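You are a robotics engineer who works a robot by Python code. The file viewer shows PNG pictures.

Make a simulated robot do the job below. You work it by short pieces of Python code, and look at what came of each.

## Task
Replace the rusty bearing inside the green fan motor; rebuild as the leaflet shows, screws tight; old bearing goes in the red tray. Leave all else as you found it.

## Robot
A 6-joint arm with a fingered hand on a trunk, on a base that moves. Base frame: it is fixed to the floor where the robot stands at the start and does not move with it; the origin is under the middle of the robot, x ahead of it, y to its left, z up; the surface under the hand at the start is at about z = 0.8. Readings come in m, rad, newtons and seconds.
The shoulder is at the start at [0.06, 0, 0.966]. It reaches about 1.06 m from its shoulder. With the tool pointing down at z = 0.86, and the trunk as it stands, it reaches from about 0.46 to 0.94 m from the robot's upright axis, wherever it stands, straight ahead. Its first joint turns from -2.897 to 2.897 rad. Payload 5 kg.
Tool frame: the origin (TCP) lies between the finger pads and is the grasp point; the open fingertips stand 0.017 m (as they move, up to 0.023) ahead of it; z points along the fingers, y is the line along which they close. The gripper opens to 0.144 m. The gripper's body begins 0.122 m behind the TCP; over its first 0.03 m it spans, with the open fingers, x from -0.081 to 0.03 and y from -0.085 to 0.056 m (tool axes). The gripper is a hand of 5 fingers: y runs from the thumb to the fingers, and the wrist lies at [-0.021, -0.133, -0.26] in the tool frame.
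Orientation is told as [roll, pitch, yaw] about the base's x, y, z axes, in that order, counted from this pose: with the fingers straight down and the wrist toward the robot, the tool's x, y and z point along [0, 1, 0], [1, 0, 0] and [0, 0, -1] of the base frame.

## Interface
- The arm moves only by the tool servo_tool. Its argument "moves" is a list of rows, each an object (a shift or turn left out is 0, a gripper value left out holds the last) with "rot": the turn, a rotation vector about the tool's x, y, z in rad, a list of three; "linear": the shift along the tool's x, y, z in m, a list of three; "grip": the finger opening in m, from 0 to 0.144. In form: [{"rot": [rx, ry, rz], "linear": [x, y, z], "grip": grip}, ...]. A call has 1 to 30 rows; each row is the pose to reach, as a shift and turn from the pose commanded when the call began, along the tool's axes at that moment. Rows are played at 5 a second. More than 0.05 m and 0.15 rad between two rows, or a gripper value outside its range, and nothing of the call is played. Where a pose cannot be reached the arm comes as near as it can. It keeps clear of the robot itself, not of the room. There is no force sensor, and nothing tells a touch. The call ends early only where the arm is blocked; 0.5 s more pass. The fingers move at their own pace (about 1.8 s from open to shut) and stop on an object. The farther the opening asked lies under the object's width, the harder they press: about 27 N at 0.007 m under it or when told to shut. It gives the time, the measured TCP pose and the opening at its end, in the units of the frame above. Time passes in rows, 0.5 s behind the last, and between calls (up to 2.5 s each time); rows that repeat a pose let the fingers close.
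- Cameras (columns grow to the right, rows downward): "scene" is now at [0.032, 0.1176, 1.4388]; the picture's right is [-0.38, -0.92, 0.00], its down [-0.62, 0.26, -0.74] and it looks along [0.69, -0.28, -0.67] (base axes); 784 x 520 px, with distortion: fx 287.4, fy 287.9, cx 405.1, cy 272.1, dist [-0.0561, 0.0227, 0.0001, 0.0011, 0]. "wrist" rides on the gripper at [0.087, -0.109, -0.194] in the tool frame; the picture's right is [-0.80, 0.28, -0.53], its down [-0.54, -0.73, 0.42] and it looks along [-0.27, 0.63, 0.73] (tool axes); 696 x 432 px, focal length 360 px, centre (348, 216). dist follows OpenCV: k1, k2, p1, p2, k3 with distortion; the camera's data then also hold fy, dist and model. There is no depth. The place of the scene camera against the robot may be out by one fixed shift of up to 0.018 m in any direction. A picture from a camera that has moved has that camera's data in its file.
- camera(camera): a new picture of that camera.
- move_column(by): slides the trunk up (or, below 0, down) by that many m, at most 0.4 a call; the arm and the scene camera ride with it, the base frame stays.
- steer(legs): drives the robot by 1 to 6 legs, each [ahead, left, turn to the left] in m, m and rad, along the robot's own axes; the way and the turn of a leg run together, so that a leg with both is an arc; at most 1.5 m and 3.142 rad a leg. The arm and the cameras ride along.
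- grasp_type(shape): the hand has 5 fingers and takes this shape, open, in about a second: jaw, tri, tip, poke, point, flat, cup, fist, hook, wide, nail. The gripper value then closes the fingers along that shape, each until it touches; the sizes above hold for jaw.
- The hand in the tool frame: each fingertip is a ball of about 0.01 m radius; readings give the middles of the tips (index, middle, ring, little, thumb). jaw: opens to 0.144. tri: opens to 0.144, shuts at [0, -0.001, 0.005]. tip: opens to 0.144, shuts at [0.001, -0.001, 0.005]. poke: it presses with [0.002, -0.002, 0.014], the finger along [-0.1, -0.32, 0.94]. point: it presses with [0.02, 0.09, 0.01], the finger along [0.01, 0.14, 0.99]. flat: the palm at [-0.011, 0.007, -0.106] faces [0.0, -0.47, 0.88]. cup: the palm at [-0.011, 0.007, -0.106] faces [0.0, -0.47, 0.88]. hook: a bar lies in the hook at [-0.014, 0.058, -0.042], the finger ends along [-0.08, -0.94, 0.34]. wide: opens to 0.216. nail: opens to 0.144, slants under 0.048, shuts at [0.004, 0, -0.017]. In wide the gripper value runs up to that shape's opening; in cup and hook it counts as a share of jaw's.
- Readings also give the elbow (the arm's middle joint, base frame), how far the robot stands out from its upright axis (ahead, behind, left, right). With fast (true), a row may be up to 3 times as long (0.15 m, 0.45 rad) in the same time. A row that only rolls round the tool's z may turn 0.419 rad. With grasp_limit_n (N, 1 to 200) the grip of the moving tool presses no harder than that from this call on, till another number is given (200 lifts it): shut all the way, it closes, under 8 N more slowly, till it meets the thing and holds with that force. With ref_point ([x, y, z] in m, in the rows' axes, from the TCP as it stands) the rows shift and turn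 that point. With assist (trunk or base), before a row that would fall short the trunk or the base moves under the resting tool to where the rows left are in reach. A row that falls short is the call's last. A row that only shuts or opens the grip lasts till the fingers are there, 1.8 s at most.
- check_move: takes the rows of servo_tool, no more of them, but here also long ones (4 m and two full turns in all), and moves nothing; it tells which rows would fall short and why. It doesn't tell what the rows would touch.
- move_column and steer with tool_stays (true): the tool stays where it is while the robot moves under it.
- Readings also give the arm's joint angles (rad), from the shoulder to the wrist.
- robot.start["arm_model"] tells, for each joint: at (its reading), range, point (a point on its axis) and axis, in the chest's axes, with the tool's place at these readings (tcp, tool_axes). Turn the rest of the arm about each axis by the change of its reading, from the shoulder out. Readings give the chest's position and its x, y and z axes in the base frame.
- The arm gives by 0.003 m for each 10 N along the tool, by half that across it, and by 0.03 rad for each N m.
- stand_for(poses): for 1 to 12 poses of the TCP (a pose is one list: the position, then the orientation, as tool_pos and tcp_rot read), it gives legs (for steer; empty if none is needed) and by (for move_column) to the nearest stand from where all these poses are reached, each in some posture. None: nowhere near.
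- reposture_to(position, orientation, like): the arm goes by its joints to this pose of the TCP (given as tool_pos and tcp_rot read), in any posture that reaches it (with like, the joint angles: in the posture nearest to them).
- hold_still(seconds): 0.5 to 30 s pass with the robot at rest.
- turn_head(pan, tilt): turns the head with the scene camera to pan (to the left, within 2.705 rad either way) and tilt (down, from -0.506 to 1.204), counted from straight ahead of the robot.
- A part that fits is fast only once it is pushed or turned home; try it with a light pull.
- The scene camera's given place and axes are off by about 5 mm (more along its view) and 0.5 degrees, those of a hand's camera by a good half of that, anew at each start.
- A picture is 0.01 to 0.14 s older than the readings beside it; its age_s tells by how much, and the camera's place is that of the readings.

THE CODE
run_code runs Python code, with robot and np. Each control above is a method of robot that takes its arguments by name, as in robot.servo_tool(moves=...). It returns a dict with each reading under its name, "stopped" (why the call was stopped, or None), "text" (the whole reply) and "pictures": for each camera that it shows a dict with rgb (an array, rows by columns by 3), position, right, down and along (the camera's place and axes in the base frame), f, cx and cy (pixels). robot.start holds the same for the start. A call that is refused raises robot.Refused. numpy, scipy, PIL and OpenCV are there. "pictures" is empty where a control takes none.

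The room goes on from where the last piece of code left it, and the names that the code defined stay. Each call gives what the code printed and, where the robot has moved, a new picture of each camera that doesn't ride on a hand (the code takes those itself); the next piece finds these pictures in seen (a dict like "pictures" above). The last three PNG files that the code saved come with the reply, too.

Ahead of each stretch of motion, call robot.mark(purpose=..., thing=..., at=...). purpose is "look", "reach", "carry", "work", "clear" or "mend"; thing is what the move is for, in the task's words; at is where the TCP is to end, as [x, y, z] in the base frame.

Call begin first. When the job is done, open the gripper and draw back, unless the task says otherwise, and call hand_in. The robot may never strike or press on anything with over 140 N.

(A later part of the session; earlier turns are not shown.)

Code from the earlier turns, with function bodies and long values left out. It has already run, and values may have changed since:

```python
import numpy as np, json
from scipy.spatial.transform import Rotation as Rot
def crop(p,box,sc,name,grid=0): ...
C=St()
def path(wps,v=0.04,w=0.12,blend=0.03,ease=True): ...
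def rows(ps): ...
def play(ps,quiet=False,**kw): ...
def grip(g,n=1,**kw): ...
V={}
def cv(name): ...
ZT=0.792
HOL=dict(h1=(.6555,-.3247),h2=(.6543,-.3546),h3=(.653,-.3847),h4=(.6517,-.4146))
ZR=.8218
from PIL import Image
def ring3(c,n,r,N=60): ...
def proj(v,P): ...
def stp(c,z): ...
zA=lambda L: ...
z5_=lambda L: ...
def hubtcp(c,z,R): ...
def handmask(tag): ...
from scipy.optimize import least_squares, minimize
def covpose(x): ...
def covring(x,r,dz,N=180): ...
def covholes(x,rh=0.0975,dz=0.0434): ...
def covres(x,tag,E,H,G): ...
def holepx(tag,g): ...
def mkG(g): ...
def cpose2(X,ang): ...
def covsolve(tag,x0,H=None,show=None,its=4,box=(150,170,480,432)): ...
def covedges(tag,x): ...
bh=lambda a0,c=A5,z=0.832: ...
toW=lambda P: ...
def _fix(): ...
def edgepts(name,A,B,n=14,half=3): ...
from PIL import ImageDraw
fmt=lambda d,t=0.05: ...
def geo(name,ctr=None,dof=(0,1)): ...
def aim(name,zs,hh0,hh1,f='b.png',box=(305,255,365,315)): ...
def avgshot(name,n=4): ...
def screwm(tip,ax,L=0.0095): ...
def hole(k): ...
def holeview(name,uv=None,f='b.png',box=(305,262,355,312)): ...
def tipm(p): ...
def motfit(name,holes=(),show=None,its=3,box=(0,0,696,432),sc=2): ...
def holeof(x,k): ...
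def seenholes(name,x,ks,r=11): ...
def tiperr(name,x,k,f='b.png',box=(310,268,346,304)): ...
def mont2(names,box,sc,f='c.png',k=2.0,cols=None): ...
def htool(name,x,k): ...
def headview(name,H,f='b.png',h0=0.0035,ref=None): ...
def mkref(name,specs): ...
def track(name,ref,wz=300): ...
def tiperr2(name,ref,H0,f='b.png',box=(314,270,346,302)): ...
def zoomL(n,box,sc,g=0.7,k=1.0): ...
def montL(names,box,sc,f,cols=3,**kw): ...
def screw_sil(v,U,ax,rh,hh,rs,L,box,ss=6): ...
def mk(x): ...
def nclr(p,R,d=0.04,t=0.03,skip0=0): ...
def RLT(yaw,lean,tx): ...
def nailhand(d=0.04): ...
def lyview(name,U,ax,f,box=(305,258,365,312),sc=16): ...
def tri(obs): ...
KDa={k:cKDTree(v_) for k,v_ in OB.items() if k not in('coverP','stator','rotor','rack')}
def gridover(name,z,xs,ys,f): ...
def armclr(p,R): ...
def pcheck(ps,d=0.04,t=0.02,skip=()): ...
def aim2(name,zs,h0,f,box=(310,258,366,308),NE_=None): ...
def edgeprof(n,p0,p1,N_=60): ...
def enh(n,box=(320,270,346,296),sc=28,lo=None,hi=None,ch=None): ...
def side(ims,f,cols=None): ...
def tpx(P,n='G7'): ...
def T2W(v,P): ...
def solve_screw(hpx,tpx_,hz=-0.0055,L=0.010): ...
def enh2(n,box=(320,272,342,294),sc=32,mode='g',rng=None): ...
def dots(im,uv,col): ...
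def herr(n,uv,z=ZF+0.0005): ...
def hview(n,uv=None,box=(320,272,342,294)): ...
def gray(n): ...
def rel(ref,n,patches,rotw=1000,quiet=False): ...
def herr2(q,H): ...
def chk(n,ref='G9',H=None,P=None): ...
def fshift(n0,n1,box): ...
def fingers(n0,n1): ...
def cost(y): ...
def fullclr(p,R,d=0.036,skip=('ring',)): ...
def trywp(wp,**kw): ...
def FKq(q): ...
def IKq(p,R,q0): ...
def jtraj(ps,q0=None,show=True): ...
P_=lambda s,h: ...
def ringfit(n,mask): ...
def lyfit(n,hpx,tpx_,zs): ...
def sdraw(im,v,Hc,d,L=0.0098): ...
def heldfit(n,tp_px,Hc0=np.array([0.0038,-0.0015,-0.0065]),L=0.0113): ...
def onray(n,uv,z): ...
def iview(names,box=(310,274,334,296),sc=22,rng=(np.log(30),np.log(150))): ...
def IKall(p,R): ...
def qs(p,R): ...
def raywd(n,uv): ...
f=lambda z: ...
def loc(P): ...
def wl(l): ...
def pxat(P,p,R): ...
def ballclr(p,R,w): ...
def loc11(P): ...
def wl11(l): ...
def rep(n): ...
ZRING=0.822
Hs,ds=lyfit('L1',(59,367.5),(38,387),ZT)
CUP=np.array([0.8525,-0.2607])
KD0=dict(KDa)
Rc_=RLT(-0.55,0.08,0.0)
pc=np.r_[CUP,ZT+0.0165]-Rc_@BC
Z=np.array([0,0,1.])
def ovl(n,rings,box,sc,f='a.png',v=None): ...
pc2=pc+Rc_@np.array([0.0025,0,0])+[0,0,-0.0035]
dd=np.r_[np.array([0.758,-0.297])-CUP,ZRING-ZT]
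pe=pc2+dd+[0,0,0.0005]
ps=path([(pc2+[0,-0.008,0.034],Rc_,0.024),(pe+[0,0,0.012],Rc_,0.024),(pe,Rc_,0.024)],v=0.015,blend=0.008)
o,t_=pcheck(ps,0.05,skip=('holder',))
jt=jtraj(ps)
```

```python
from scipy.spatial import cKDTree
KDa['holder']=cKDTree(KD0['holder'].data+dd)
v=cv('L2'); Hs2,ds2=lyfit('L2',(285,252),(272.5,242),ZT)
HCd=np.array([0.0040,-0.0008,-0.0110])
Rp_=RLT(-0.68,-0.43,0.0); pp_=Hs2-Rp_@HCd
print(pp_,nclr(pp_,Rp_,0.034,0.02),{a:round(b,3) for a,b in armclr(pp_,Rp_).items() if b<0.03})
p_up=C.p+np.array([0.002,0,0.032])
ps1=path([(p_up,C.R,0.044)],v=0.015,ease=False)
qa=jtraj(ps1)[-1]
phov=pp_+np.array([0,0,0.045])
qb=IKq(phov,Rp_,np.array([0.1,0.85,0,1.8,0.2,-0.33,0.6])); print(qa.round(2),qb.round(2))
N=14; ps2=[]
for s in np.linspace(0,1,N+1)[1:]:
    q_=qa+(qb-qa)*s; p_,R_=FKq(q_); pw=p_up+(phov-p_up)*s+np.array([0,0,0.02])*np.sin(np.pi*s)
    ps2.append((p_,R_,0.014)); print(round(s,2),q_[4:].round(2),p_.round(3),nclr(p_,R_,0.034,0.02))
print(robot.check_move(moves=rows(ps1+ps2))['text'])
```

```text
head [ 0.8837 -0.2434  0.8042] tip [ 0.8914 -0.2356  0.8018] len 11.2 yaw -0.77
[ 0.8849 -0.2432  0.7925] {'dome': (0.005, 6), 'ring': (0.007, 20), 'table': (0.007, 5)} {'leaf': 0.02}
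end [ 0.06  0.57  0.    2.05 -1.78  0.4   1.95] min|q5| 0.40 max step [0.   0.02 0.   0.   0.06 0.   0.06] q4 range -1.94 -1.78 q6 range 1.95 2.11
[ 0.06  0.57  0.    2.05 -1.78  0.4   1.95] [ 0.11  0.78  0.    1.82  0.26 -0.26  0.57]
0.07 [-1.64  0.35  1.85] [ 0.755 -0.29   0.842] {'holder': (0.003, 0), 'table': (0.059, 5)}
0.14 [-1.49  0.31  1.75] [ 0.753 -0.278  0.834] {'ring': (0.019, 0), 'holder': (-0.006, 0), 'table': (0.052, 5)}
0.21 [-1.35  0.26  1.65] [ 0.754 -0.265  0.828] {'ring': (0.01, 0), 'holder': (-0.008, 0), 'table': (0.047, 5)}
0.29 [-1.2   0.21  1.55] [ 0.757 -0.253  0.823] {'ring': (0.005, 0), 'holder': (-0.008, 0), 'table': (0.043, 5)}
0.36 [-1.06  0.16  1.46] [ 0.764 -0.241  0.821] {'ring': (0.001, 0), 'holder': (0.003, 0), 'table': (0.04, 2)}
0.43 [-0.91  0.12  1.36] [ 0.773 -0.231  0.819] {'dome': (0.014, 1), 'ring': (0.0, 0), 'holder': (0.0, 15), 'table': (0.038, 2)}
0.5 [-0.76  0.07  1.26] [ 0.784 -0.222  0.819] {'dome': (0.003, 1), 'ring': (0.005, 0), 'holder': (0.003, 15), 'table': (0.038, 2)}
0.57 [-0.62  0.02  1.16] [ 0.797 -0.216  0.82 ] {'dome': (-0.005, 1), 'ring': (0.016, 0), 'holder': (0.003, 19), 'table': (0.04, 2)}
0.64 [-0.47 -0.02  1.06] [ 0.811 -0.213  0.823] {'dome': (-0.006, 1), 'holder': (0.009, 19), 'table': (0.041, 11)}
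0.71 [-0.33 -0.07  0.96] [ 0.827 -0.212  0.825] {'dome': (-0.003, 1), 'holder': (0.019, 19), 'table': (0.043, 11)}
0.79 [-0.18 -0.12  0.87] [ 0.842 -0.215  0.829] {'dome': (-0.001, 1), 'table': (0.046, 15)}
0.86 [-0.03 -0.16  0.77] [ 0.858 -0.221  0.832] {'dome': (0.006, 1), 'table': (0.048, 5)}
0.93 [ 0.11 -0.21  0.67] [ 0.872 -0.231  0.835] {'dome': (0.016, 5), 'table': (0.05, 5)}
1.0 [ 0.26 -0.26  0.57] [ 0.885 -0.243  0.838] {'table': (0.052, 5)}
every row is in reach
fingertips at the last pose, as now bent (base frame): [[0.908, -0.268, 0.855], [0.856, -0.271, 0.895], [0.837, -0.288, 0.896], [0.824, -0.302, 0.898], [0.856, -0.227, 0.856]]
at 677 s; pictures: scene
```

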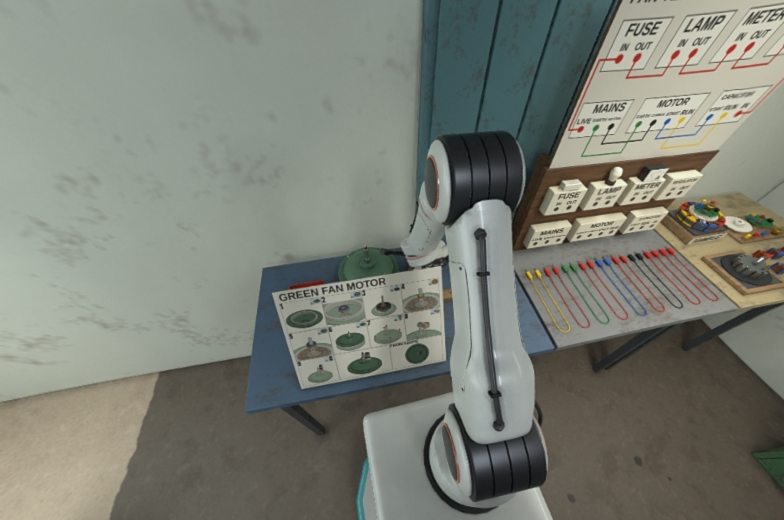

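```python
def posfor(p,w3,q0):
    def f(y):
        q=np.array([y[0],y[1],0,y[2],*w3]); return FKq(q)[0]-p
    y=least_squares(f,np.array(q0)[[0,1,3]]).x; q=np.array([y[0],y[1],0,y[2],*w3]); return FKq(q)[1],q
phov=pp_+np.array([0,0,0.028])-0.004*Rp_[:,1]
qb=IKq(phov,Rp_,np.array([0.1,0.85,0,1.8,0.2,-0.33,0.6]))
cart=path([(p_up,C.R,0.044),(np.array([0.79,-0.29,0.872]),C.R,0.014),(np.array([0.865,-0.26,0.858]),C.R,0.014),(phov,C.R,0.014)],v=0.011,blend=0.015)
n0=3; N=len(cart)-n0; ps=list(cart[:n0]); qa=jtraj(ps,show=False)[-1]; qq=qa
for i,(p_,_,g_) in enumerate(cart[n0:]):
    s=(i+1)/N; s=0.5*s+0.5*(3*s*s-2*s**3); w3=qa[4:]+(qb[4:]-qa[4:])*s; R_,qq=posfor(p_,w3,qq); ps.append((p_,R_,g_)); print(w3.round(2),p_.round(3),nclr(p_,R_,0.034,0.02),{a:round(b,3) for a,b in armclr(p_,R_).items() if b<0.02})
ps[-1]=(phov,Rp_,0.014)
print(len(ps),robot.check_move(moves=rows(ps))['text'])
```

```text
[-1.73  0.38  1.92] [ 0.766 -0.298  0.855] {'holder': (0.017, 0), 'table': (0.07, 5)} {}
[-1.64  0.34  1.86] [ 0.774 -0.295  0.861] {'table': (0.077, 5)} {}
[-1.52  0.3   1.78] [ 0.783 -0.292  0.867] {'table': (0.083, 5)} {}
[-1.39  0.26  1.69] [ 0.792 -0.289  0.87 ] {'table': (0.087, 5)} {}
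[-1.25  0.21  1.6 ] [ 0.801 -0.285  0.87 ] {'table': (0.087, 5)} {}
[-1.1   0.16  1.5 ] [ 0.811 -0.281  0.868] {'table': (0.086, 5)} {}
[-0.94  0.11  1.39] [ 0.821 -0.277  0.866] {'table': (0.084, 5)} {}
[-0.78  0.05  1.29] [ 0.831 -0.273  0.864] {'table': (0.082, 5)} {}
[-0.62 -0.    1.18] [ 0.841 -0.269  0.862] {'table': (0.08, 5)} {}
[-0.46 -0.05  1.07] [ 0.851 -0.265  0.861] {'table': (0.078, 5)} {}
[-0.31 -0.1   0.97] [ 0.86  -0.261  0.857] {'table': (0.074, 5)} {}
[-0.16 -0.15  0.88] [ 0.867 -0.257  0.851] {'table': (0.067, 5)} {}
[-0.03 -0.2   0.79] [ 0.872 -0.252  0.843] {'table': (0.058, 5)} {}
[ 0.08 -0.24  0.71] [ 0.876 -0.248  0.834] {'table': (0.049, 5)} {}
[ 0.18 -0.27  0.65] [ 0.88  -0.243  0.825] {'dome': (0.015, 6), 'table': (0.039, 5)} {}
[ 0.25 -0.29  0.6 ] [ 0.882 -0.241  0.821] {'dome': (0.009, 6), 'table': (0.035, 5)} {}
19 every row is in reach
fingertips at the last pose, as now bent (base frame): [[0.905, -0.266, 0.838], [0.853, -0.268, 0.878], [0.834, -0.285, 0.879], [0.821, -0.3, 0.881], [0.852, -0.224, 0.839]]
at 677 s; pictures: scene
```

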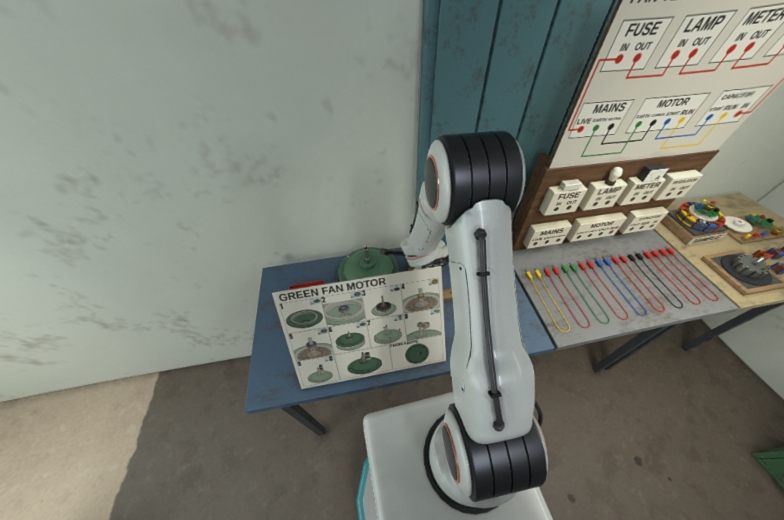

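```python
i=3+8; R_,qq=posfor(ps[i][0],np.array([-0.66,0.025,1.21]),qa); ps[i]=(ps[i][0],R_,0.014)
R_,qq=posfor(ps[i+1][0],np.array([-0.5,-0.075,1.09]),qa); ps[i+1]=(ps[i+1][0],R_,0.014)
R_,qq=posfor(ps[i+2][0],np.array([-0.33,-0.12,0.98]),qa); ps[i+2]=(ps[i+2][0],R_,0.014)
robot.mark(purpose='mend',thing='dropped cover screw',at=pp_.tolist())
r=play(ps[:i+3],grasp_limit_n=5); print(r['joint angles']); rest=ps[i+3:]
if r['joint angles'][5]<-0.05 and abs(r['joint angles'][4]+0.33)<0.4:
    r=play(rest); print(r['joint angles'])
    avgshot('L6',6); crop(V['L6'],(270,240,390,340),8,'a.png',20)
```

```text
t 680.2 pos [ 0.8626 -0.262   0.8589] rot [0.388, 0.06, -0.611] w 0.0155 err mm [ 2.2 -0.7  1.6] mrad [ 2.1  0.5 -0.6] 
[0.171, 0.703, 0.0, 1.843, -0.363, -0.113, 1.012]
t 681.5 pos [ 0.8819 -0.2413  0.8214] rot [0.426, 0.003, -0.677] w 0.0155 err mm [ 0.1 -0.6  0.9] mrad [-1.2  4.8  3. ] 
[0.108, 0.808, 0.0, 1.82, 0.255, -0.283, 0.588]
at 682 s; pictures: scene, a.png
```

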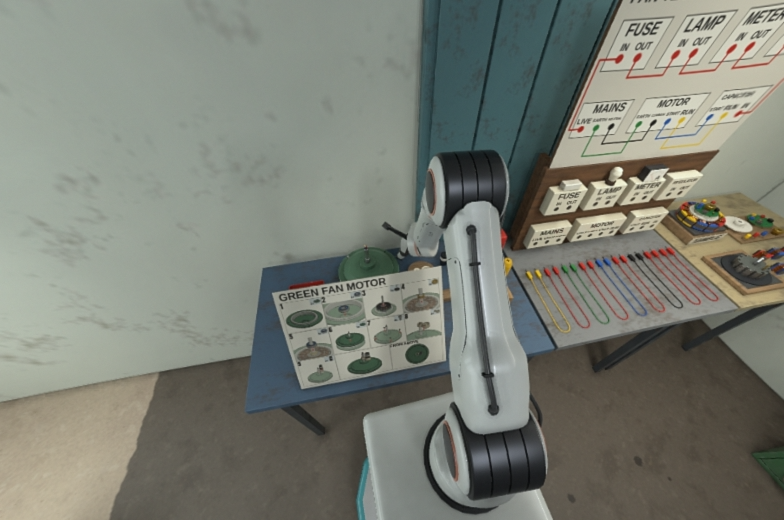

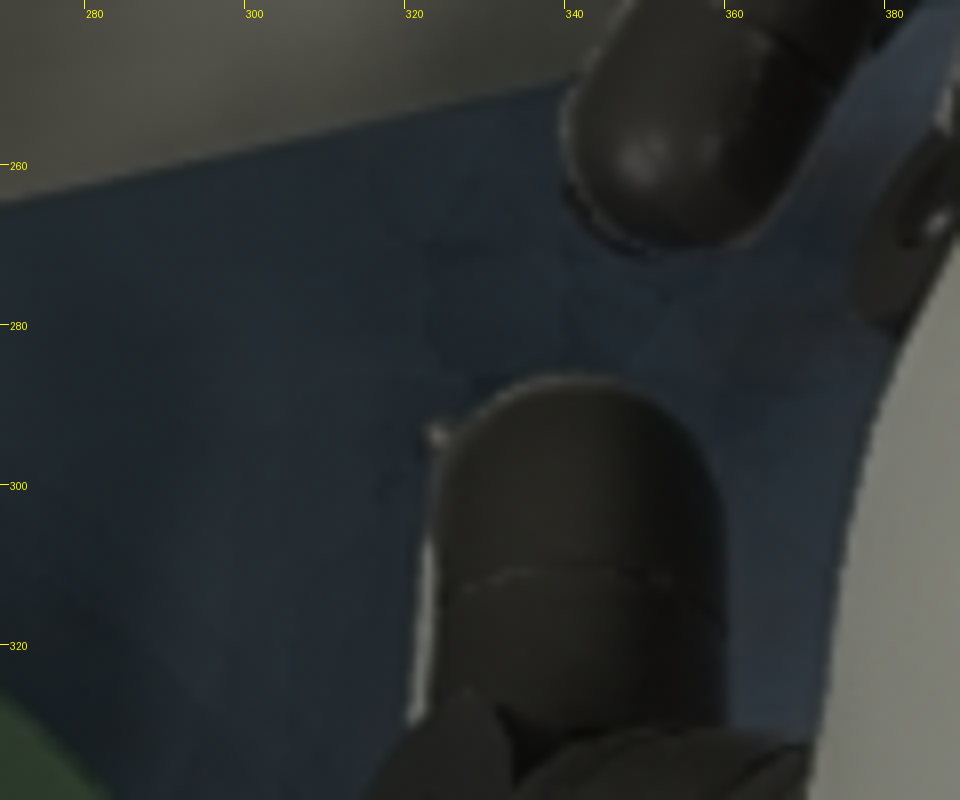

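```python
v=cv('L6'); print(proj(v,np.array([Hs2,Hs2+ds2*0.0113])))
off=v['tp']-C.p; print(off*1000)
p1=pp_-off-Rp_[:,2]*0.009-Rp_[:,1]*0.0015
print(pxat(np.array([Hs2,Hs2+ds2*0.0113]),p1+off,Rp_),nclr(p1+off,Rp_,0.036,0.02))
play(path([(p1,Rp_,0.014)],v=0.008))
avgshot('L7',8); v=cv('L7')
im=enh2('L7',(310,266,350,302),24,'c',(np.log(12),np.log(140))); sdraw(im,v,Hs2,ds2,0.0094); im.save('a.png')
```

```text
[[337.7135 298.0949]
 [322.9787 293.0422]]
[ 0.6451 -0.968   1.1863]
[[336.4736 284.3241]
 [320.676  279.1871]] {'dome': (0.005, 6), 'ring': (0.013, 20), 'table': (0.015, 5)}
t 682.7 pos [ 0.8812 -0.2453  0.8011] rot [0.426, 0.004, -0.677] w 0.0155 err mm [ 0.4 -1.1  1.6] mrad [-0.6  5.6  3. ]
at 683 s; pictures: scene, a.png
```

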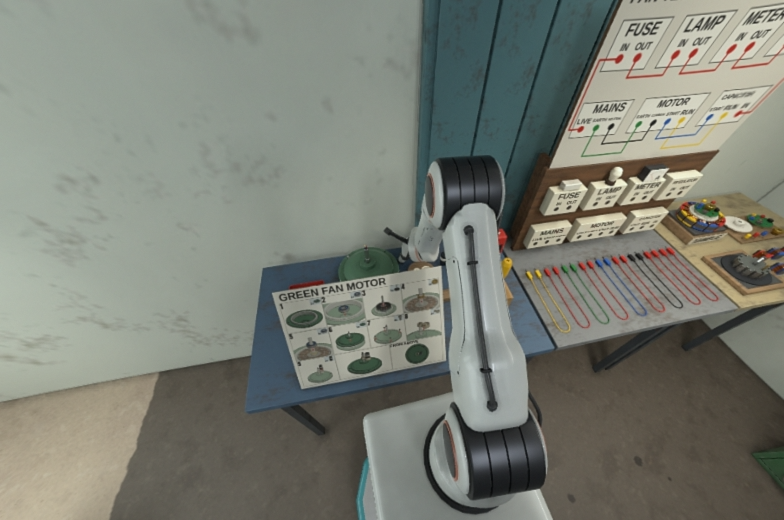

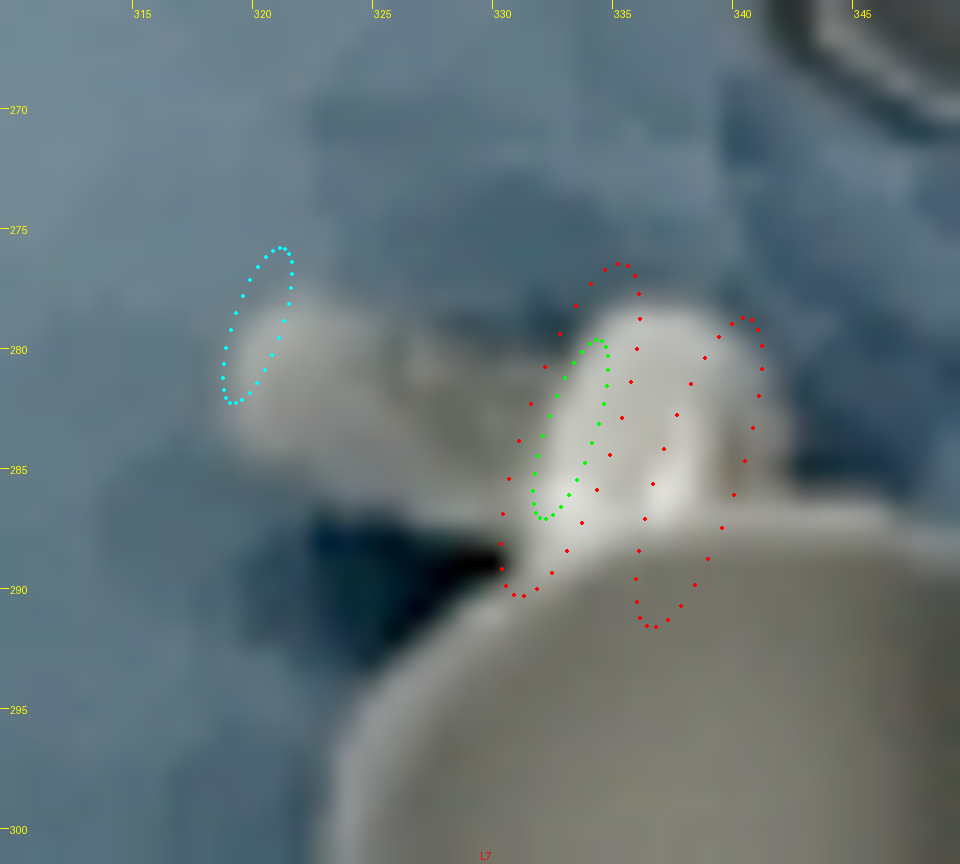

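```python
Hs3,ds3=lyfit('L7',(336.4,285.4),(320.6,281.3),ZT)
ht=v['tR'].T@(Hs3-v['tp']); print(ht*1000, (v['tR'].T@ds3).round(2))
HCd=np.array([0.0040,-0.0008,-0.0103])
p1=C.p+C.R@(ht-HCd); print(p1)
play(path([(p1,C.R,0.014)],v=0.004))
avgshot('L8',8); fingers('L7','L8'); print(C.last['fingertips'])
im=enh2('L8',(314,262,354,298),24,'c',(np.log(12),np.log(140))); v8=cv('L8'); sdraw(im,v8,v8['tp']+v8['tR']@HCd,ds3,0.0094); im.save('a.png')
```

```text
head [ 0.8829 -0.2434  0.8042] tip [ 0.8898 -0.2352  0.8018] len 11.0 yaw -0.7
[ 3.6353  0.2134 -1.6226] [0.8  0.02 0.6 ]
[ 0.8836 -0.2423  0.7915]
t 683.7 pos [ 0.8839 -0.2422  0.7943] rot [0.426, 0.004, -0.677] w 0.0156 err mm [0.3 0.1 2.8] mrad [-0.6  5.6  3. ] 
L7 L8 index [-0.11 -0.04] thumb [2.49 0.74]
[[0.0034, 0.0166, -0.016], [-0.0122, -0.005, -0.0678], [-0.0347, -0.0097, -0.0793], [-0.0513, -0.0118, -0.0879], [0.0025, -0.0193, -0.0179]]
at 684 s; pictures: scene, a.png
```

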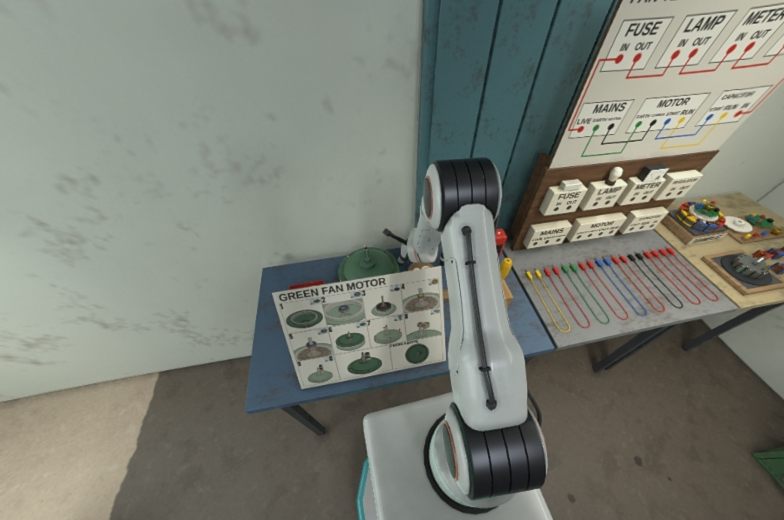

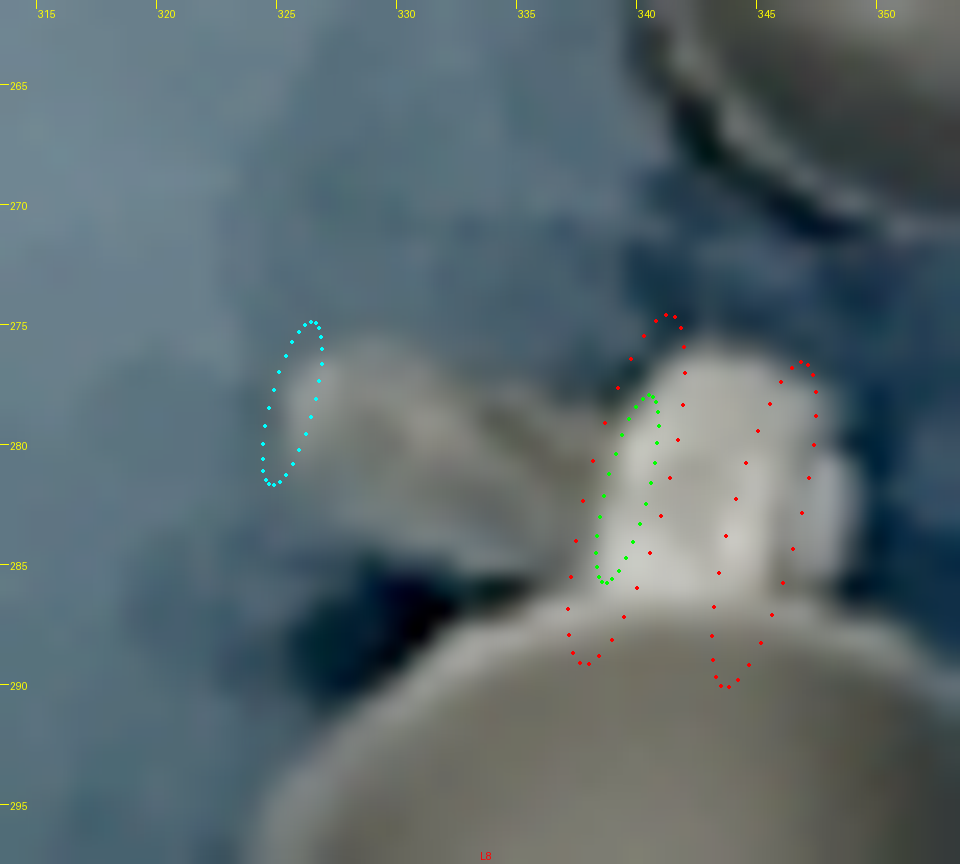

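```python
grip(0.0,3,grasp_limit_n=5)
avgshot('L9',4); print(C.last['fingertips'])
play(path([(C.p+[0,0,0.012],C.R,0.0)],v=0.004))
avgshot('L10',8); print(C.last['fingertips'])
side([enh2(n,(314,262,354,298),14,'c',(np.log(12),np.log(140))) for n in ('L9','L10')],'a.png',2)
```

```text
t 684.8 pos [ 0.8844 -0.2426  0.7942] rot [0.424, 0.001, -0.678] w 0.0031 err mm [ 0.8 -0.3  2.7] mrad [-4.   4.5  2. ] 
[[0.0051, 0.0104, -0.0159], [-0.0115, -0.0047, -0.0708], [-0.0347, -0.0106, -0.081], [-0.0508, -0.0123, -0.09], [0.0043, -0.0143, -0.0184]]
t 686.0 pos [ 0.8832 -0.243   0.8039] rot [0.424, 0.003, -0.678] w 0.0015 err mm [-0.4 -0.7  0.4] mrad [-2.8  6.1  2. ] 
[[0.0055, 0.01, -0.0154], [-0.0128, -0.0053, -0.077], [-0.0355, -0.0094, -0.0872], [-0.0514, -0.0101, -0.0947], [0.0028, -0.0127, -0.0179]]
at 686 s; pictures: scene, a.png
```

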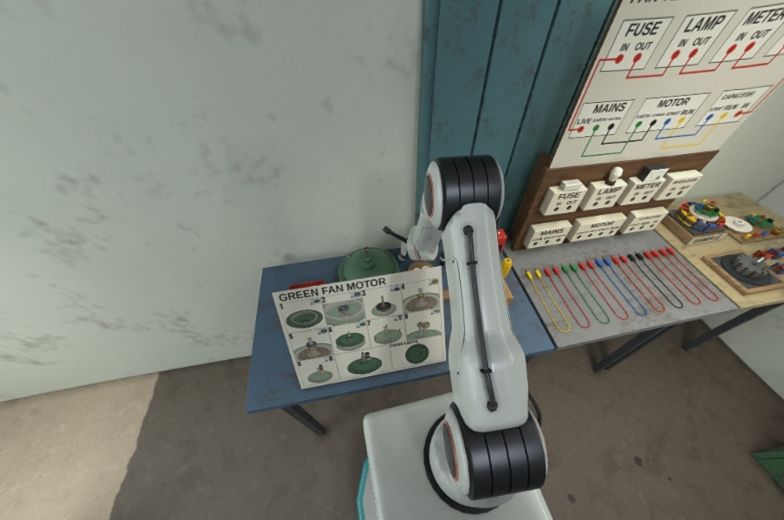

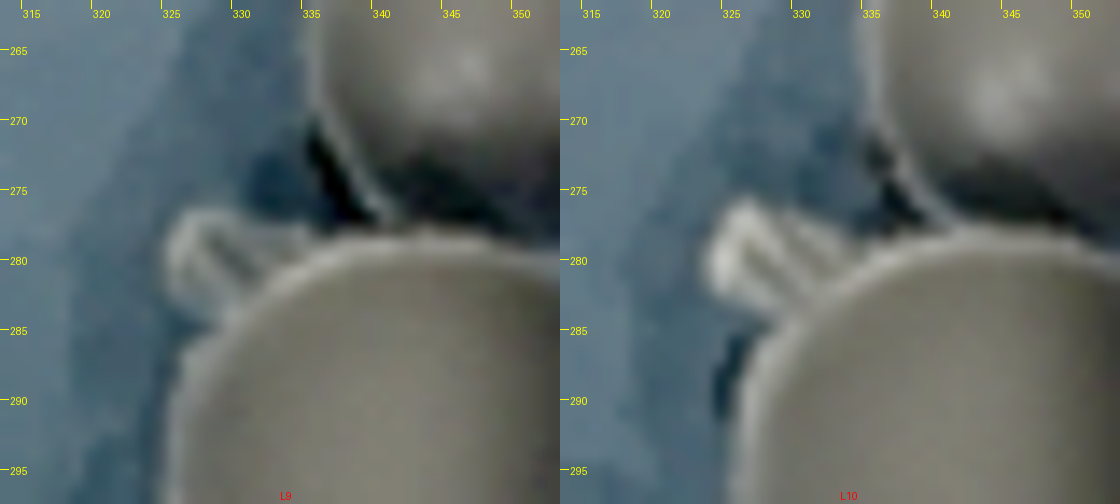

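```python
HCn=np.array([0.0040,-0.0010,-0.0090])
STIP,SD=heldfit('L10',np.array([325.0,279.2]),HCn)
beta=np.arctan2(SD[0],SD[2])
for k in ('h2','h3'):
  for y_ in (0.3,0.5,0.7,0.9):
    R=RLT(y_,0.8,0); p=np.r_[np.array(HOL[k])[:2],ZR-0.004]-R@STIP; qq=IKq(p,R,np.array([0.3,0.6,0,2.0,0.3,0.9,-0.8]))
    R2=RLT(y_,0.4,0); p2=np.r_[np.array(HOL[k])[:2],ZR+0.004]-R2@HCn
    print(k,y_,nclr(p,R,0.025,0.025),{a:round(b,3) for a,b in armclr(p,R).items() if b<0.025},qq.round(2),'|',nclr(p2,R2,0.035,0.025),{a:round(b,3) for a,b in armclr(p2,R2).items() if b<0.025})
```

```text
beta,gamma [0.86 0.06] tip [12.5 -0.3 -1.6]
h2 0.3 {'leaf': (-0.036, 41), 'rackb': (-0.005, 0), 'table': (0.031, 5)} {} [ 0.13  0.65  0.    2.46  0.64 -1.11 -0.75] | {'leaf': (0.004, 44), 'rackb': (-0.006, 0), 'table': (0.031, 5)} {}
h2 0.5 {'leaf': (-0.013, 41), 'rackb': (-0.005, 0), 'table': (0.031, 5)} {} [ 0.27  0.64  0.    2.49  0.3  -1.14 -0.73] | {'leaf': (0.02, 44), 'rackb': (-0.007, 0), 'table': (0.031, 5)} {}
h2 0.7 {'leaf': (0.017, 41), 'rackb': (-0.005, 0), 'table': (0.031, 5)} {} [ 0.41  0.64  0.    2.48 -0.05 -1.13 -0.73] | {'rackb': (-0.006, 0), 'table': (0.031, 5)} {}
h2 0.9 {'rackb': (-0.005, 0), 'table': (0.031, 5)} {} [ 0.54  0.65  0.    2.44 -0.41 -1.11 -0.7 ] | {'rackb': (-0.006, 0), 'table': (0.031, 5)} {}
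h3 0.3 {'leaf': (-0.014, 44), 'rackb': (-0.005, 0), 'table': (0.031, 5)} {} [ 0.23  0.65  0.    2.45  0.53 -1.1  -0.76] | {'leaf': (0.003, 44), 'rackb': (-0.006, 0), 'table': (0.031, 5)} {}
h3 0.5 {'leaf': (0.009, 44), 'rackb': (-0.005, 0), 'table': (0.031, 5)} {} [ 0.37  0.65  0.    2.47  0.19 -1.12 -0.73] | {'rackb': (-0.007, 0), 'table': (0.031, 5)} {}
h3 0.7 {'rackb': (-0.005, 0), 'table': (0.031, 5)} {} [ 0.51  0.65  0.    2.45 -0.16 -1.11 -0.72] | {'rackb': (-0.006, 0), 'table': (0.031, 5)} {}
h3 0.9 {'rackb': (-0.005, 0), 'table': (0.031, 5)} {} [ 0.62  0.66  0.    2.4  -0.52 -1.08 -0.68] | {'rackb': (-0.006, 0), 'table': (0.031, 5)} {}
at 686 s; pictures: none, as the robot has not moved
```

```python
def wpath(pts,Rend,qguess,g,v=0.014,n0=2,blend=0.015):
    cart=path([(np.array(p_),C.R,g) for p_ in pts],v=v,blend=blend); ps=list(cart[:n0]); qa=jtraj(ps,show=False)[-1] if n0 else np.array(C.last['joint angles']); qq=qa
    qb=IKq(np.array(pts[-1]),Rend,np.array(qguess)); N=len(cart)-n0
    for i,(p_,_,g_) in enumerate(cart[n0:]):
        s=(i+1)/N; s=0.5*s+0.5*(3*s*s-2*s**3); R_,qq=posfor(p_,qa[4:]+(qb[4:]-qa[4:])*s,qq); ps.append((p_,R_,g_))
    ps[-1]=(np.array(pts[-1]),Rend,g)
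    Rs=[C.R]+[x[1] for x in ps]; print('wrist',qa[4:].round(2),qb[4:].round(2),'max rot step',max(Rot.from_matrix(a.T@b).magnitude() for a,b in zip(Rs,Rs[1:])).round(3))
    return ps
Rr=RLT(0.75,0.78,0); H3=np.r_[np.array(HOL['h3'])[:2],ZR]
phov=H3-Rr@(STIP+np.array([0.001,0,0.014]))
ps=wpath([C.p+[-0.002,-0.006,0.035],[0.83,-0.29,0.875],[0.72,-0.36,0.872],phov+[0.008,0,0.012],phov],Rr,[0.5,0.65,0,2.45,-0.2,-1.1,-0.7],0.0,v=0.015,n0=3)
print(pcheck(ps,0.025)); jt=jtraj(ps)
```

```text
Traceback (most recent call last):
  File "code522", line 11, in <module>
    ps=wpath([C.p+[-0.002,-0.006,0.035],[0.83,-0.29,0.875],[0.72,-0.36,0.872],phov+[0.008,0,0.012],phov],Rr,[0.5,0.65,0,2.45,-0.2,-1.1,-0.7],0.0,v=0.015,n0=3)
  File "code522", line 7, in wpath
    Rs=[C.R]+[x[1] for x in ps]; print('wrist',qa[4:].round(2),qb[4:].round(2),'max rot step',max(Rot.from_matrix(a.T@b).magnitude() for a,b in zip(Rs,Rs[1:])).round(3))
                                                                                              ^^^^^^^^^^^^^^^^^^^^^^^^^^^^^^^^^^^^^^^^^^^^^^^^^^^^^^^^^^^^^^^^^^^^^^^
AttributeError: 'float' object has no attribute 'round'
at 686 s; pictures: none, as the robot has not moved
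```

```python
def wpath(pts,Rend,qguess,g,v=0.014,n0=2,blend=0.015):
    cart=path([(np.array(p_),C.R,g) for p_ in pts],v=v,blend=blend); ps=list(cart[:n0]); qa=jtraj(ps,show=False)[-1] if n0 else np.array(C.last['joint angles']); qq=qa
    qb=IKq(np.array(pts[-1]),Rend,np.array(qguess)); N=len(cart)-n0
    for i,(p_,_,g_) in enumerate(cart[n0:]):
        s=(i+1)/N; s=0.5*s+0.5*(3*s*s-2*s**3); R_,qq=posfor(p_,qa[4:]+(qb[4:]-qa[4:])*s,qq); ps.append((p_,R_,g_))
    ps[-1]=(np.array(pts[-1]),Rend,g)
    Rs=[C.R]+[x[1] for x in ps]; print('wrist',qa[4:].round(2),qb[4:].round(2),'max rot step',round(max(Rot.from_matrix(a.T@b).magnitude() for a,b in zip(Rs,Rs[1:])),3))
    return ps
ps=wpath([C.p+[-0.002,-0.006,0.035],[0.83,-0.29,0.875],[0.72,-0.36,0.872],phov+[0.008,0,0.012],phov],Rr,[0.5,0.65,0,2.45,-0.2,-1.1,-0.7],0.0,v=0.015,n0=3)
print(pcheck(ps,0.025)); jt=jtraj(ps)
```

```text
wrist [ 0.21 -0.27  0.61] [-0.28 -1.05 -0.69] max rot step 0.12
23 {'dome': (0.009, [0.883, -0.244, 0.811]), 'leaf': (-0.02, [0.732, -0.352, 0.872]), 'arm_leaf': (0.013, [0.794, -0.313, 0.874]), 'rackb': (0.01, [0.654, -0.385, 0.84])} every row is in reach
({'dome': (0.009, [0.883, -0.244, 0.811]), 'leaf': (-0.02, [0.732, -0.352, 0.872]), 'arm_leaf': (0.013, [0.794, -0.313, 0.874]), 'rackb': (0.01, [0.654, -0.385, 0.84])}, 'every row is in reach')
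end [ 0.53  0.59  0.    2.47 -0.28 -1.05 -0.69] min|q5| 0.27 max step [0.03 0.03 0.   0.04 0.03 0.05 0.08] q4 range -0.28 0.24 q6 range -0.69 0.62
at 686 s; pictures: scene
```

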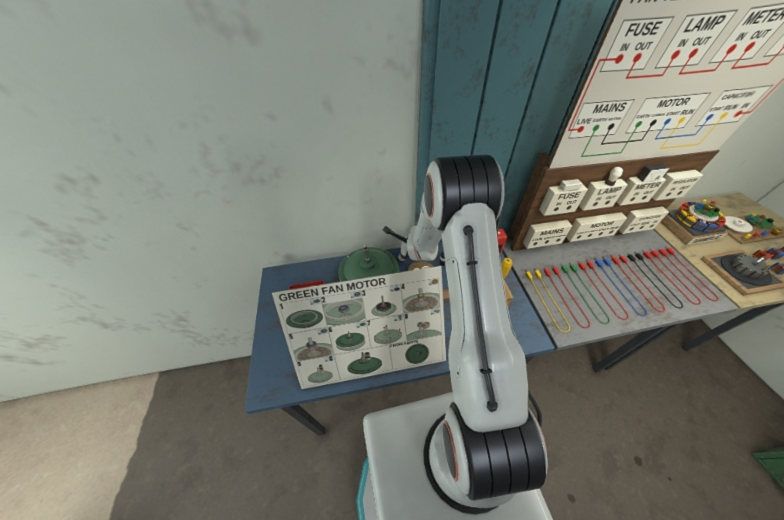

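```python
def minclr(ps,d=0.025,skip=('rackb',),i0=0):
    m=(1,None)
    for p_,R_,g in ps[i0:]:
        c={k:x_[0] for k,x_ in nclr(p_,R_,d,t=1).items()}; c.update({'arm_'+k:x_ for k,x_ in armclr(p_,R_).items()})
        for k,x_ in c.items():
            if k not in skip and x_<m[0]: m=(x_,k,p_.round(3).tolist())
    return m
def wpath2(pts,Rend,qguess,g,bump=(0,0,0),v=0.015,n0=3,blend=0.015):
    cart=path([(np.array(p_),C.R,g) for p_ in pts],v=v,blend=blend); ps=list(cart[:n0]); qa=jtraj(ps,show=False)[-1] if n0 else np.array(C.last['joint angles']); qq=qa
    qb=IKq(np.array(pts[-1]),Rend,np.array(qguess)); N=len(cart)-n0
    for i,(p_,_,g_) in enumerate(cart[n0:]):
        s=(i+1)/N; s=0.5*s+0.5*(3*s*s-2*s**3); R_,qq=posfor(p_,qa[4:]+(qb[4:]-qa[4:])*s+np.array(bump)*np.sin(np.pi*s),qq); ps.append((p_,R_,g_))
    ps[-1]=(np.array(pts[-1]),Rend,g); return ps
out=[]
for v1,v2 in (([0.85,-0.33,0.88],[0.75,-0.385,0.88]),([0.85,-0.35,0.885],[0.77,-0.39,0.885]),([0.83,-0.31,0.875],[0.73,-0.38,0.875])):
    for bump in ((0,0,0),(-0.3,0.1,0),(-0.5,0.15,0.1),(0,0.2,0),(-0.3,0.2,-0.1),(-0.6,0.1,0.4)):
        ps=wpath2([C.p+[-0.002,-0.006,0.035],v1,v2,phov+[0.008,0,0.012],phov],Rr,[0.5,0.65,0,2.45,-0.2,-1.1,-0.7],0.0,bump)
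        m=minclr(ps,i0=3); out.append((m[0],v1,v2,bump,m,ps))
out.sort(key=lambda x:-x[0])
for o in out[:6]: print(o[:5])
ps=out[0][5]; print(pcheck(ps,0.025,0.03)); jt=jtraj(ps)
```

```text
(0.014, [0.85, -0.35, 0.885], [0.77, -0.39, 0.885], (-0.6, 0.1, 0.4), (0.014, 'leaf', [0.768, -0.389, 0.884]))
(0.011, [0.85, -0.35, 0.885], [0.77, -0.39, 0.885], (-0.5, 0.15, 0.1), (0.011, 'leaf', [0.768, -0.389, 0.884]))
(0.004, [0.85, -0.33, 0.88], [0.75, -0.385, 0.88], (-0.6, 0.1, 0.4), (0.004, 'leaf', [0.766, -0.376, 0.88]))
(0.002, [0.85, -0.35, 0.885], [0.77, -0.39, 0.885], (-0.3, 0.1, 0), (0.002, 'leaf', [0.754, -0.389, 0.88]))
(0.002, [0.85, -0.35, 0.885], [0.77, -0.39, 0.885], (-0.3, 0.2, -0.1), (0.002, 'leaf', [0.754, -0.389, 0.88]))
(0.001, [0.85, -0.33, 0.88], [0.75, -0.385, 0.88], (-0.5, 0.15, 0.1), (0.001, 'leaf', [0.766, -0.376, 0.88]))
26 {'wall': (0.024, [0.873, -0.275, 0.851]), 'dome': (0.009, [0.883, -0.244, 0.811]), 'ring': (0.023, [0.883, -0.244, 0.811]), 'table': (0.025, [0.883, -0.244, 0.811]), 'arm_leaf': (0.028, [0.883, -0.244, 0.811]), 'leaf': (0.014, [0.768, -0.389, 0.884]), 'rackb': (0.01, [0.654, -0.385, 0.84])} every row is in reach
({'wall': (0.024, [0.873, -0.275, 0.851]), 'dome': (0.009, [0.883, -0.244, 0.811]), 'ring': (0.023, [0.883, -0.244, 0.811]), 'table': (0.025, [0.883, -0.244, 0.811]), 'arm_leaf': (0.028, [0.883, -0.244, 0.811]), 'leaf': (0.014, [0.768, -0.389, 0.884]), 'rackb': (0.01, [0.654, -0.385, 0.84])}, 'every row is in reach')
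end [ 0.53  0.59  0.    2.47 -0.28 -1.05 -0.69] min|q5| 0.26 max step [0.03 0.03 0.   0.05 0.09 0.05 0.11] q4 range -0.66 0.24 q6 range -0.69 0.62
at 686 s; pictures: scene
```

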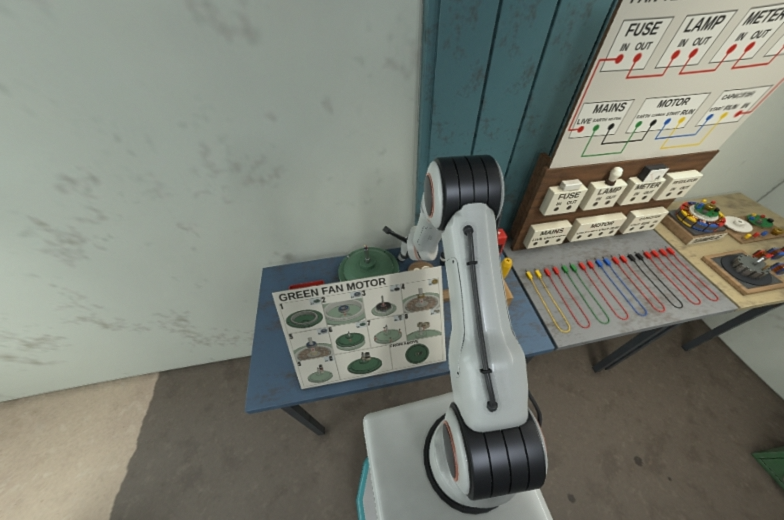

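```python
out=[]
for v1,v2 in (([0.85,-0.35,0.885],[0.77,-0.39,0.885]),([0.845,-0.32,0.875],[0.76,-0.375,0.88])):
    for bump in ((-0.9,0.1,0.6),(-1.1,0.1,0.7),(-0.9,0.2,0.5),(-1.2,0.15,0.9),(-0.9,0.0,0.7)):
        ps=wpath2([C.p+[-0.002,-0.006,0.035],v1,v2,phov+[0.008,0,0.012],phov],Rr,[0.5,0.65,0,2.45,-0.2,-1.1,-0.7],0.0,bump)
        m=minclr(ps,i0=4); out.append((m[0],v1,v2,bump,m,ps))
out.sort(key=lambda x:-x[0])
for o in out[:6]: print(o[:5])
ps=out[0][5]; print(pcheck(ps,0.025,0.03)); jt=jtraj(ps)
Rs=[C.R]+[x[1] for x in ps]; print(max(Rot.from_matrix(a.T@b).magnitude() for a,b in zip(Rs,Rs[1:])))
```

```text
(0.024, [0.85, -0.35, 0.885], [0.77, -0.39, 0.885], (-0.9, 0.1, 0.6), (0.024, 'wall', [0.873, -0.275, 0.851]))
(0.023, [0.85, -0.35, 0.885], [0.77, -0.39, 0.885], (-1.1, 0.1, 0.7), (0.023, 'wall', [0.873, -0.275, 0.851]))
(0.023, [0.85, -0.35, 0.885], [0.77, -0.39, 0.885], (-0.9, 0.2, 0.5), (0.023, 'wall', [0.873, -0.275, 0.851]))
(0.023, [0.85, -0.35, 0.885], [0.77, -0.39, 0.885], (-1.2, 0.15, 0.9), (0.023, 'red', [0.768, -0.389, 0.884]))
(0.022, [0.845, -0.32, 0.875], [0.76, -0.375, 0.88], (-1.1, 0.1, 0.7), (0.022, 'leaf', [0.793, -0.354, 0.878]))
(0.022, [0.845, -0.32, 0.875], [0.76, -0.375, 0.88], (-1.2, 0.15, 0.9), (0.022, 'leaf', [0.781, -0.362, 0.879]))
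26 {'wall': (0.024, [0.873, -0.275, 0.851]), 'dome': (0.009, [0.883, -0.244, 0.811]), 'ring': (0.023, [0.883, -0.244, 0.811]), 'table': (0.025, [0.883, -0.244, 0.811]), 'arm_leaf': (0.028, [0.883, -0.244, 0.811]), 'leaf': (0.028, [0.795, -0.378, 0.885]), 'rackb': (0.01, [0.654, -0.385, 0.84])} every row is in reach
({'wall': (0.024, [0.873, -0.275, 0.851]), 'dome': (0.009, [0.883, -0.244, 0.811]), 'ring': (0.023, [0.883, -0.244, 0.811]), 'table': (0.025, [0.883, -0.244, 0.811]), 'arm_leaf': (0.028, [0.883, -0.244, 0.811]), 'leaf': (0.028, [0.795, -0.378, 0.885]), 'rackb': (0.01, [0.654, -0.385, 0.84])}, 'every row is in reach')
end [ 0.53  0.59  0.    2.47 -0.28 -1.05 -0.69] min|q5| 0.26 max step [0.03 0.03 0.   0.05 0.13 0.05 0.13] q4 range -0.95 0.24 q6 range -0.69 0.72
0.11345395171095253
at 686 s; pictures: scene
```

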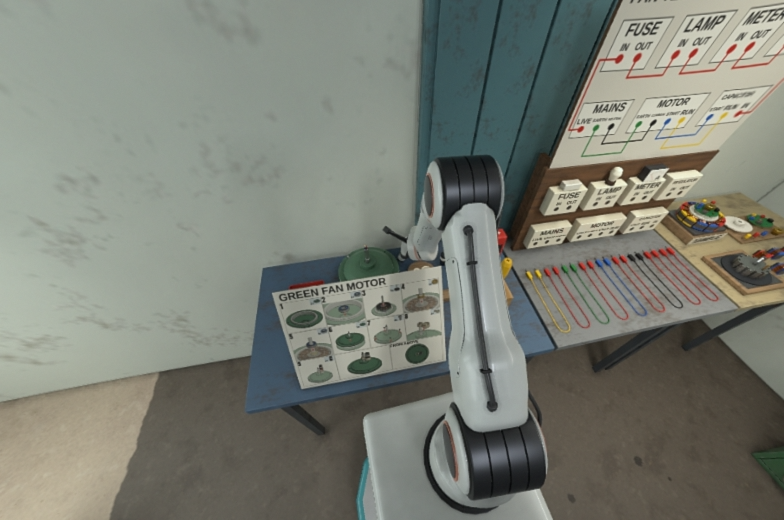

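```python
robot.mark(purpose='mend',thing='dropped cover screw (stand it up in the rack)',at=(H3-Rr@STIP).tolist())
r=play(ps); print(r['joint angles'],r['fingertips'])
avgshot('M0',8); v=cv('M0'); print(proj(v,H3))
Image.fromarray(V['M0']['rgb']).resize((1392,864),Image.BICUBIC).save('b.png')
side([enh2(n,(300,264,344,298),14,'c',(np.log(12),np.log(200))) for n in ('L10','M0')],'a.png',2)
```

```text
t 691.6 pos [ 0.6542 -0.3851  0.8415] rot [-0.782, 0.002, 0.747] w 0.0002 err mm [0.2 0.1 1.4] mrad [-2.8  0.1 -3. ] 
[0.529, 0.579, 0.0, 2.478, -0.276, -1.049, -0.691] [[0.0055, 0.01, -0.0154], [-0.0128, -0.0053, -0.077], [-0.0343, -0.0081, -0.0871], [-0.0512, -0.0097, -0.0952], [0.0034, -0.0134, -0.0165]]
[[313.1172 283.6075]]
at 692 s; pictures: scene, b.png, a.png
```

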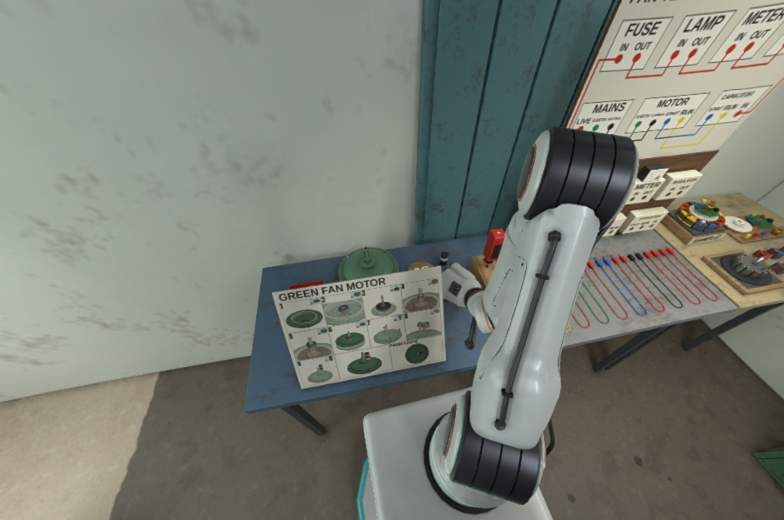

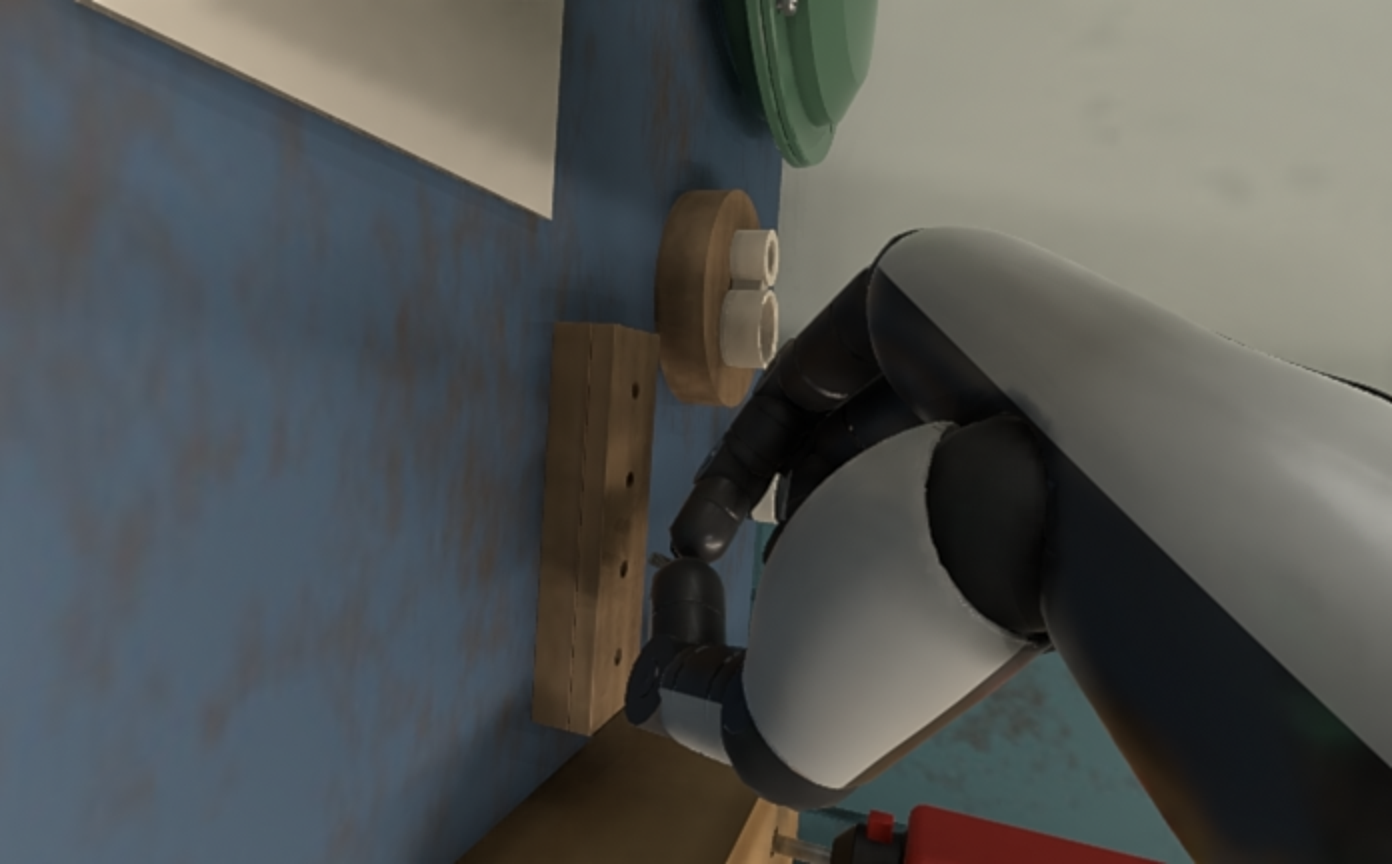

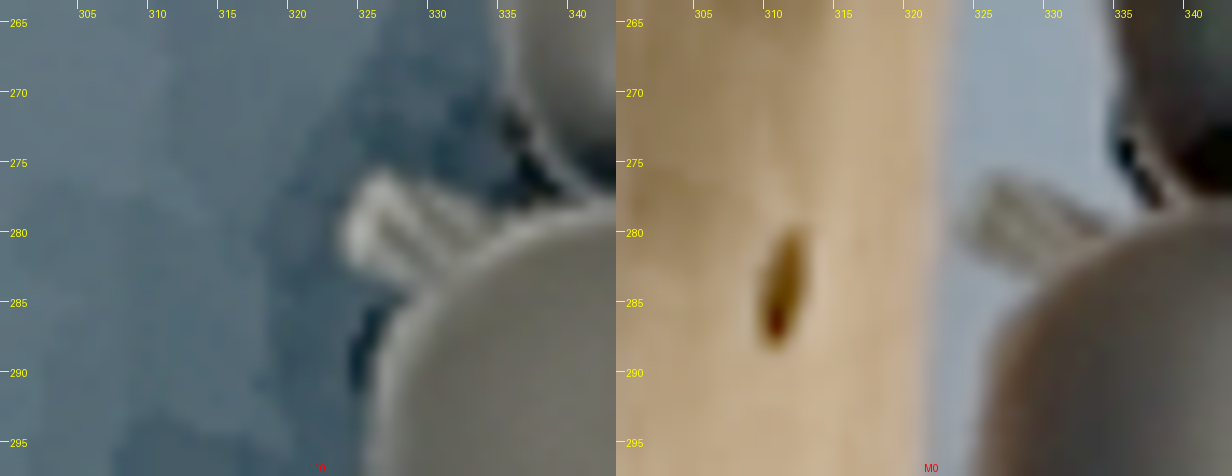

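```python
v=cv('M0'); box=np.array([319,272,337,288])
a=V['M0']['rgb'].astype(float)[box[1]:box[3],box[0]:box[2]]
print(np.round(a[...,2]).astype(int))
print(proj(v,np.array([v['tp']+v['tR']@STIP,v['tp']+v['tR']@STIP+[0,0,0.01]])))
for k in HOL: print(k,proj(v,np.r_[np.array(HOL[k])[:2],ZR]))
side([enh2('M0',(318,270,340,292),24,'c',(np.log(30),np.log(130))),enh2('L10',(318,270,340,292),24,'c',(np.log(20),np.log(130)))],'a.png',2)
```

```text
[[47 47 52 61 68 73 75 76 77 77 76 77 77 76 77 76 35 20]
 [47 47 52 61 67 73 75 76 77 76 77 77 77 76 77 73 31 23]
 [47 48 52 61 67 74 76 76 76 76 77 76 77 76 77 73 29  9]
 [47 48 50 60 67 73 74 74 72 73 75 76 77 76 78 77 40 11]
 [47 47 50 60 66 72 69 57 51 56 64 68 73 76 78 78 63 29]
 [48 48 51 60 64 68 59 46 33 40 46 48 57 69 75 78 75 54]
 [47 50 53 62 64 64 52 40 29 29 37 41 38 43 61 72 74 70]
 [48 51 56 64 61 54 46 32 33 34 32 38 37 30 32 42 55 61]
 [47 52 56 64 60 48 40 29 30 38 34 32 36 33 25 28 40 40]
 [48 52 57 65 61 54 42 33 31 32 35 36 34 34 34 34 28 22]
 [50 53 57 64 63 64 56 45 41 36 34 39 37 35 30 24 19 17]
 [51 54 58 63 66 68 69 66 58 47 42 37 32 25 20 18 17 18]
 [52 54 58 64 67 70 72 73 72 64 53 34 24 18 17 17 17 18]
 [53 54 59 64 67 69 72 73 70 58 39 25 19 16 16 17 17 18]
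 [51 52 59 65 68 70 72 71 56 39 26 18 16 16 16 16 17 18]
 [50 53 60 66 69 71 72 65 42 28 20 16 15 16 16 17 18 18]]
[[325.     279.2   ]
 [339.5479 281.4619]]
h1 [[318.8399 194.3012]]
h2 [[315.9311 239.155 ]]
h3 [[313.1172 283.6075]]
h4 [[310.0907 327.4054]]
at 692 s; pictures: a.png
```

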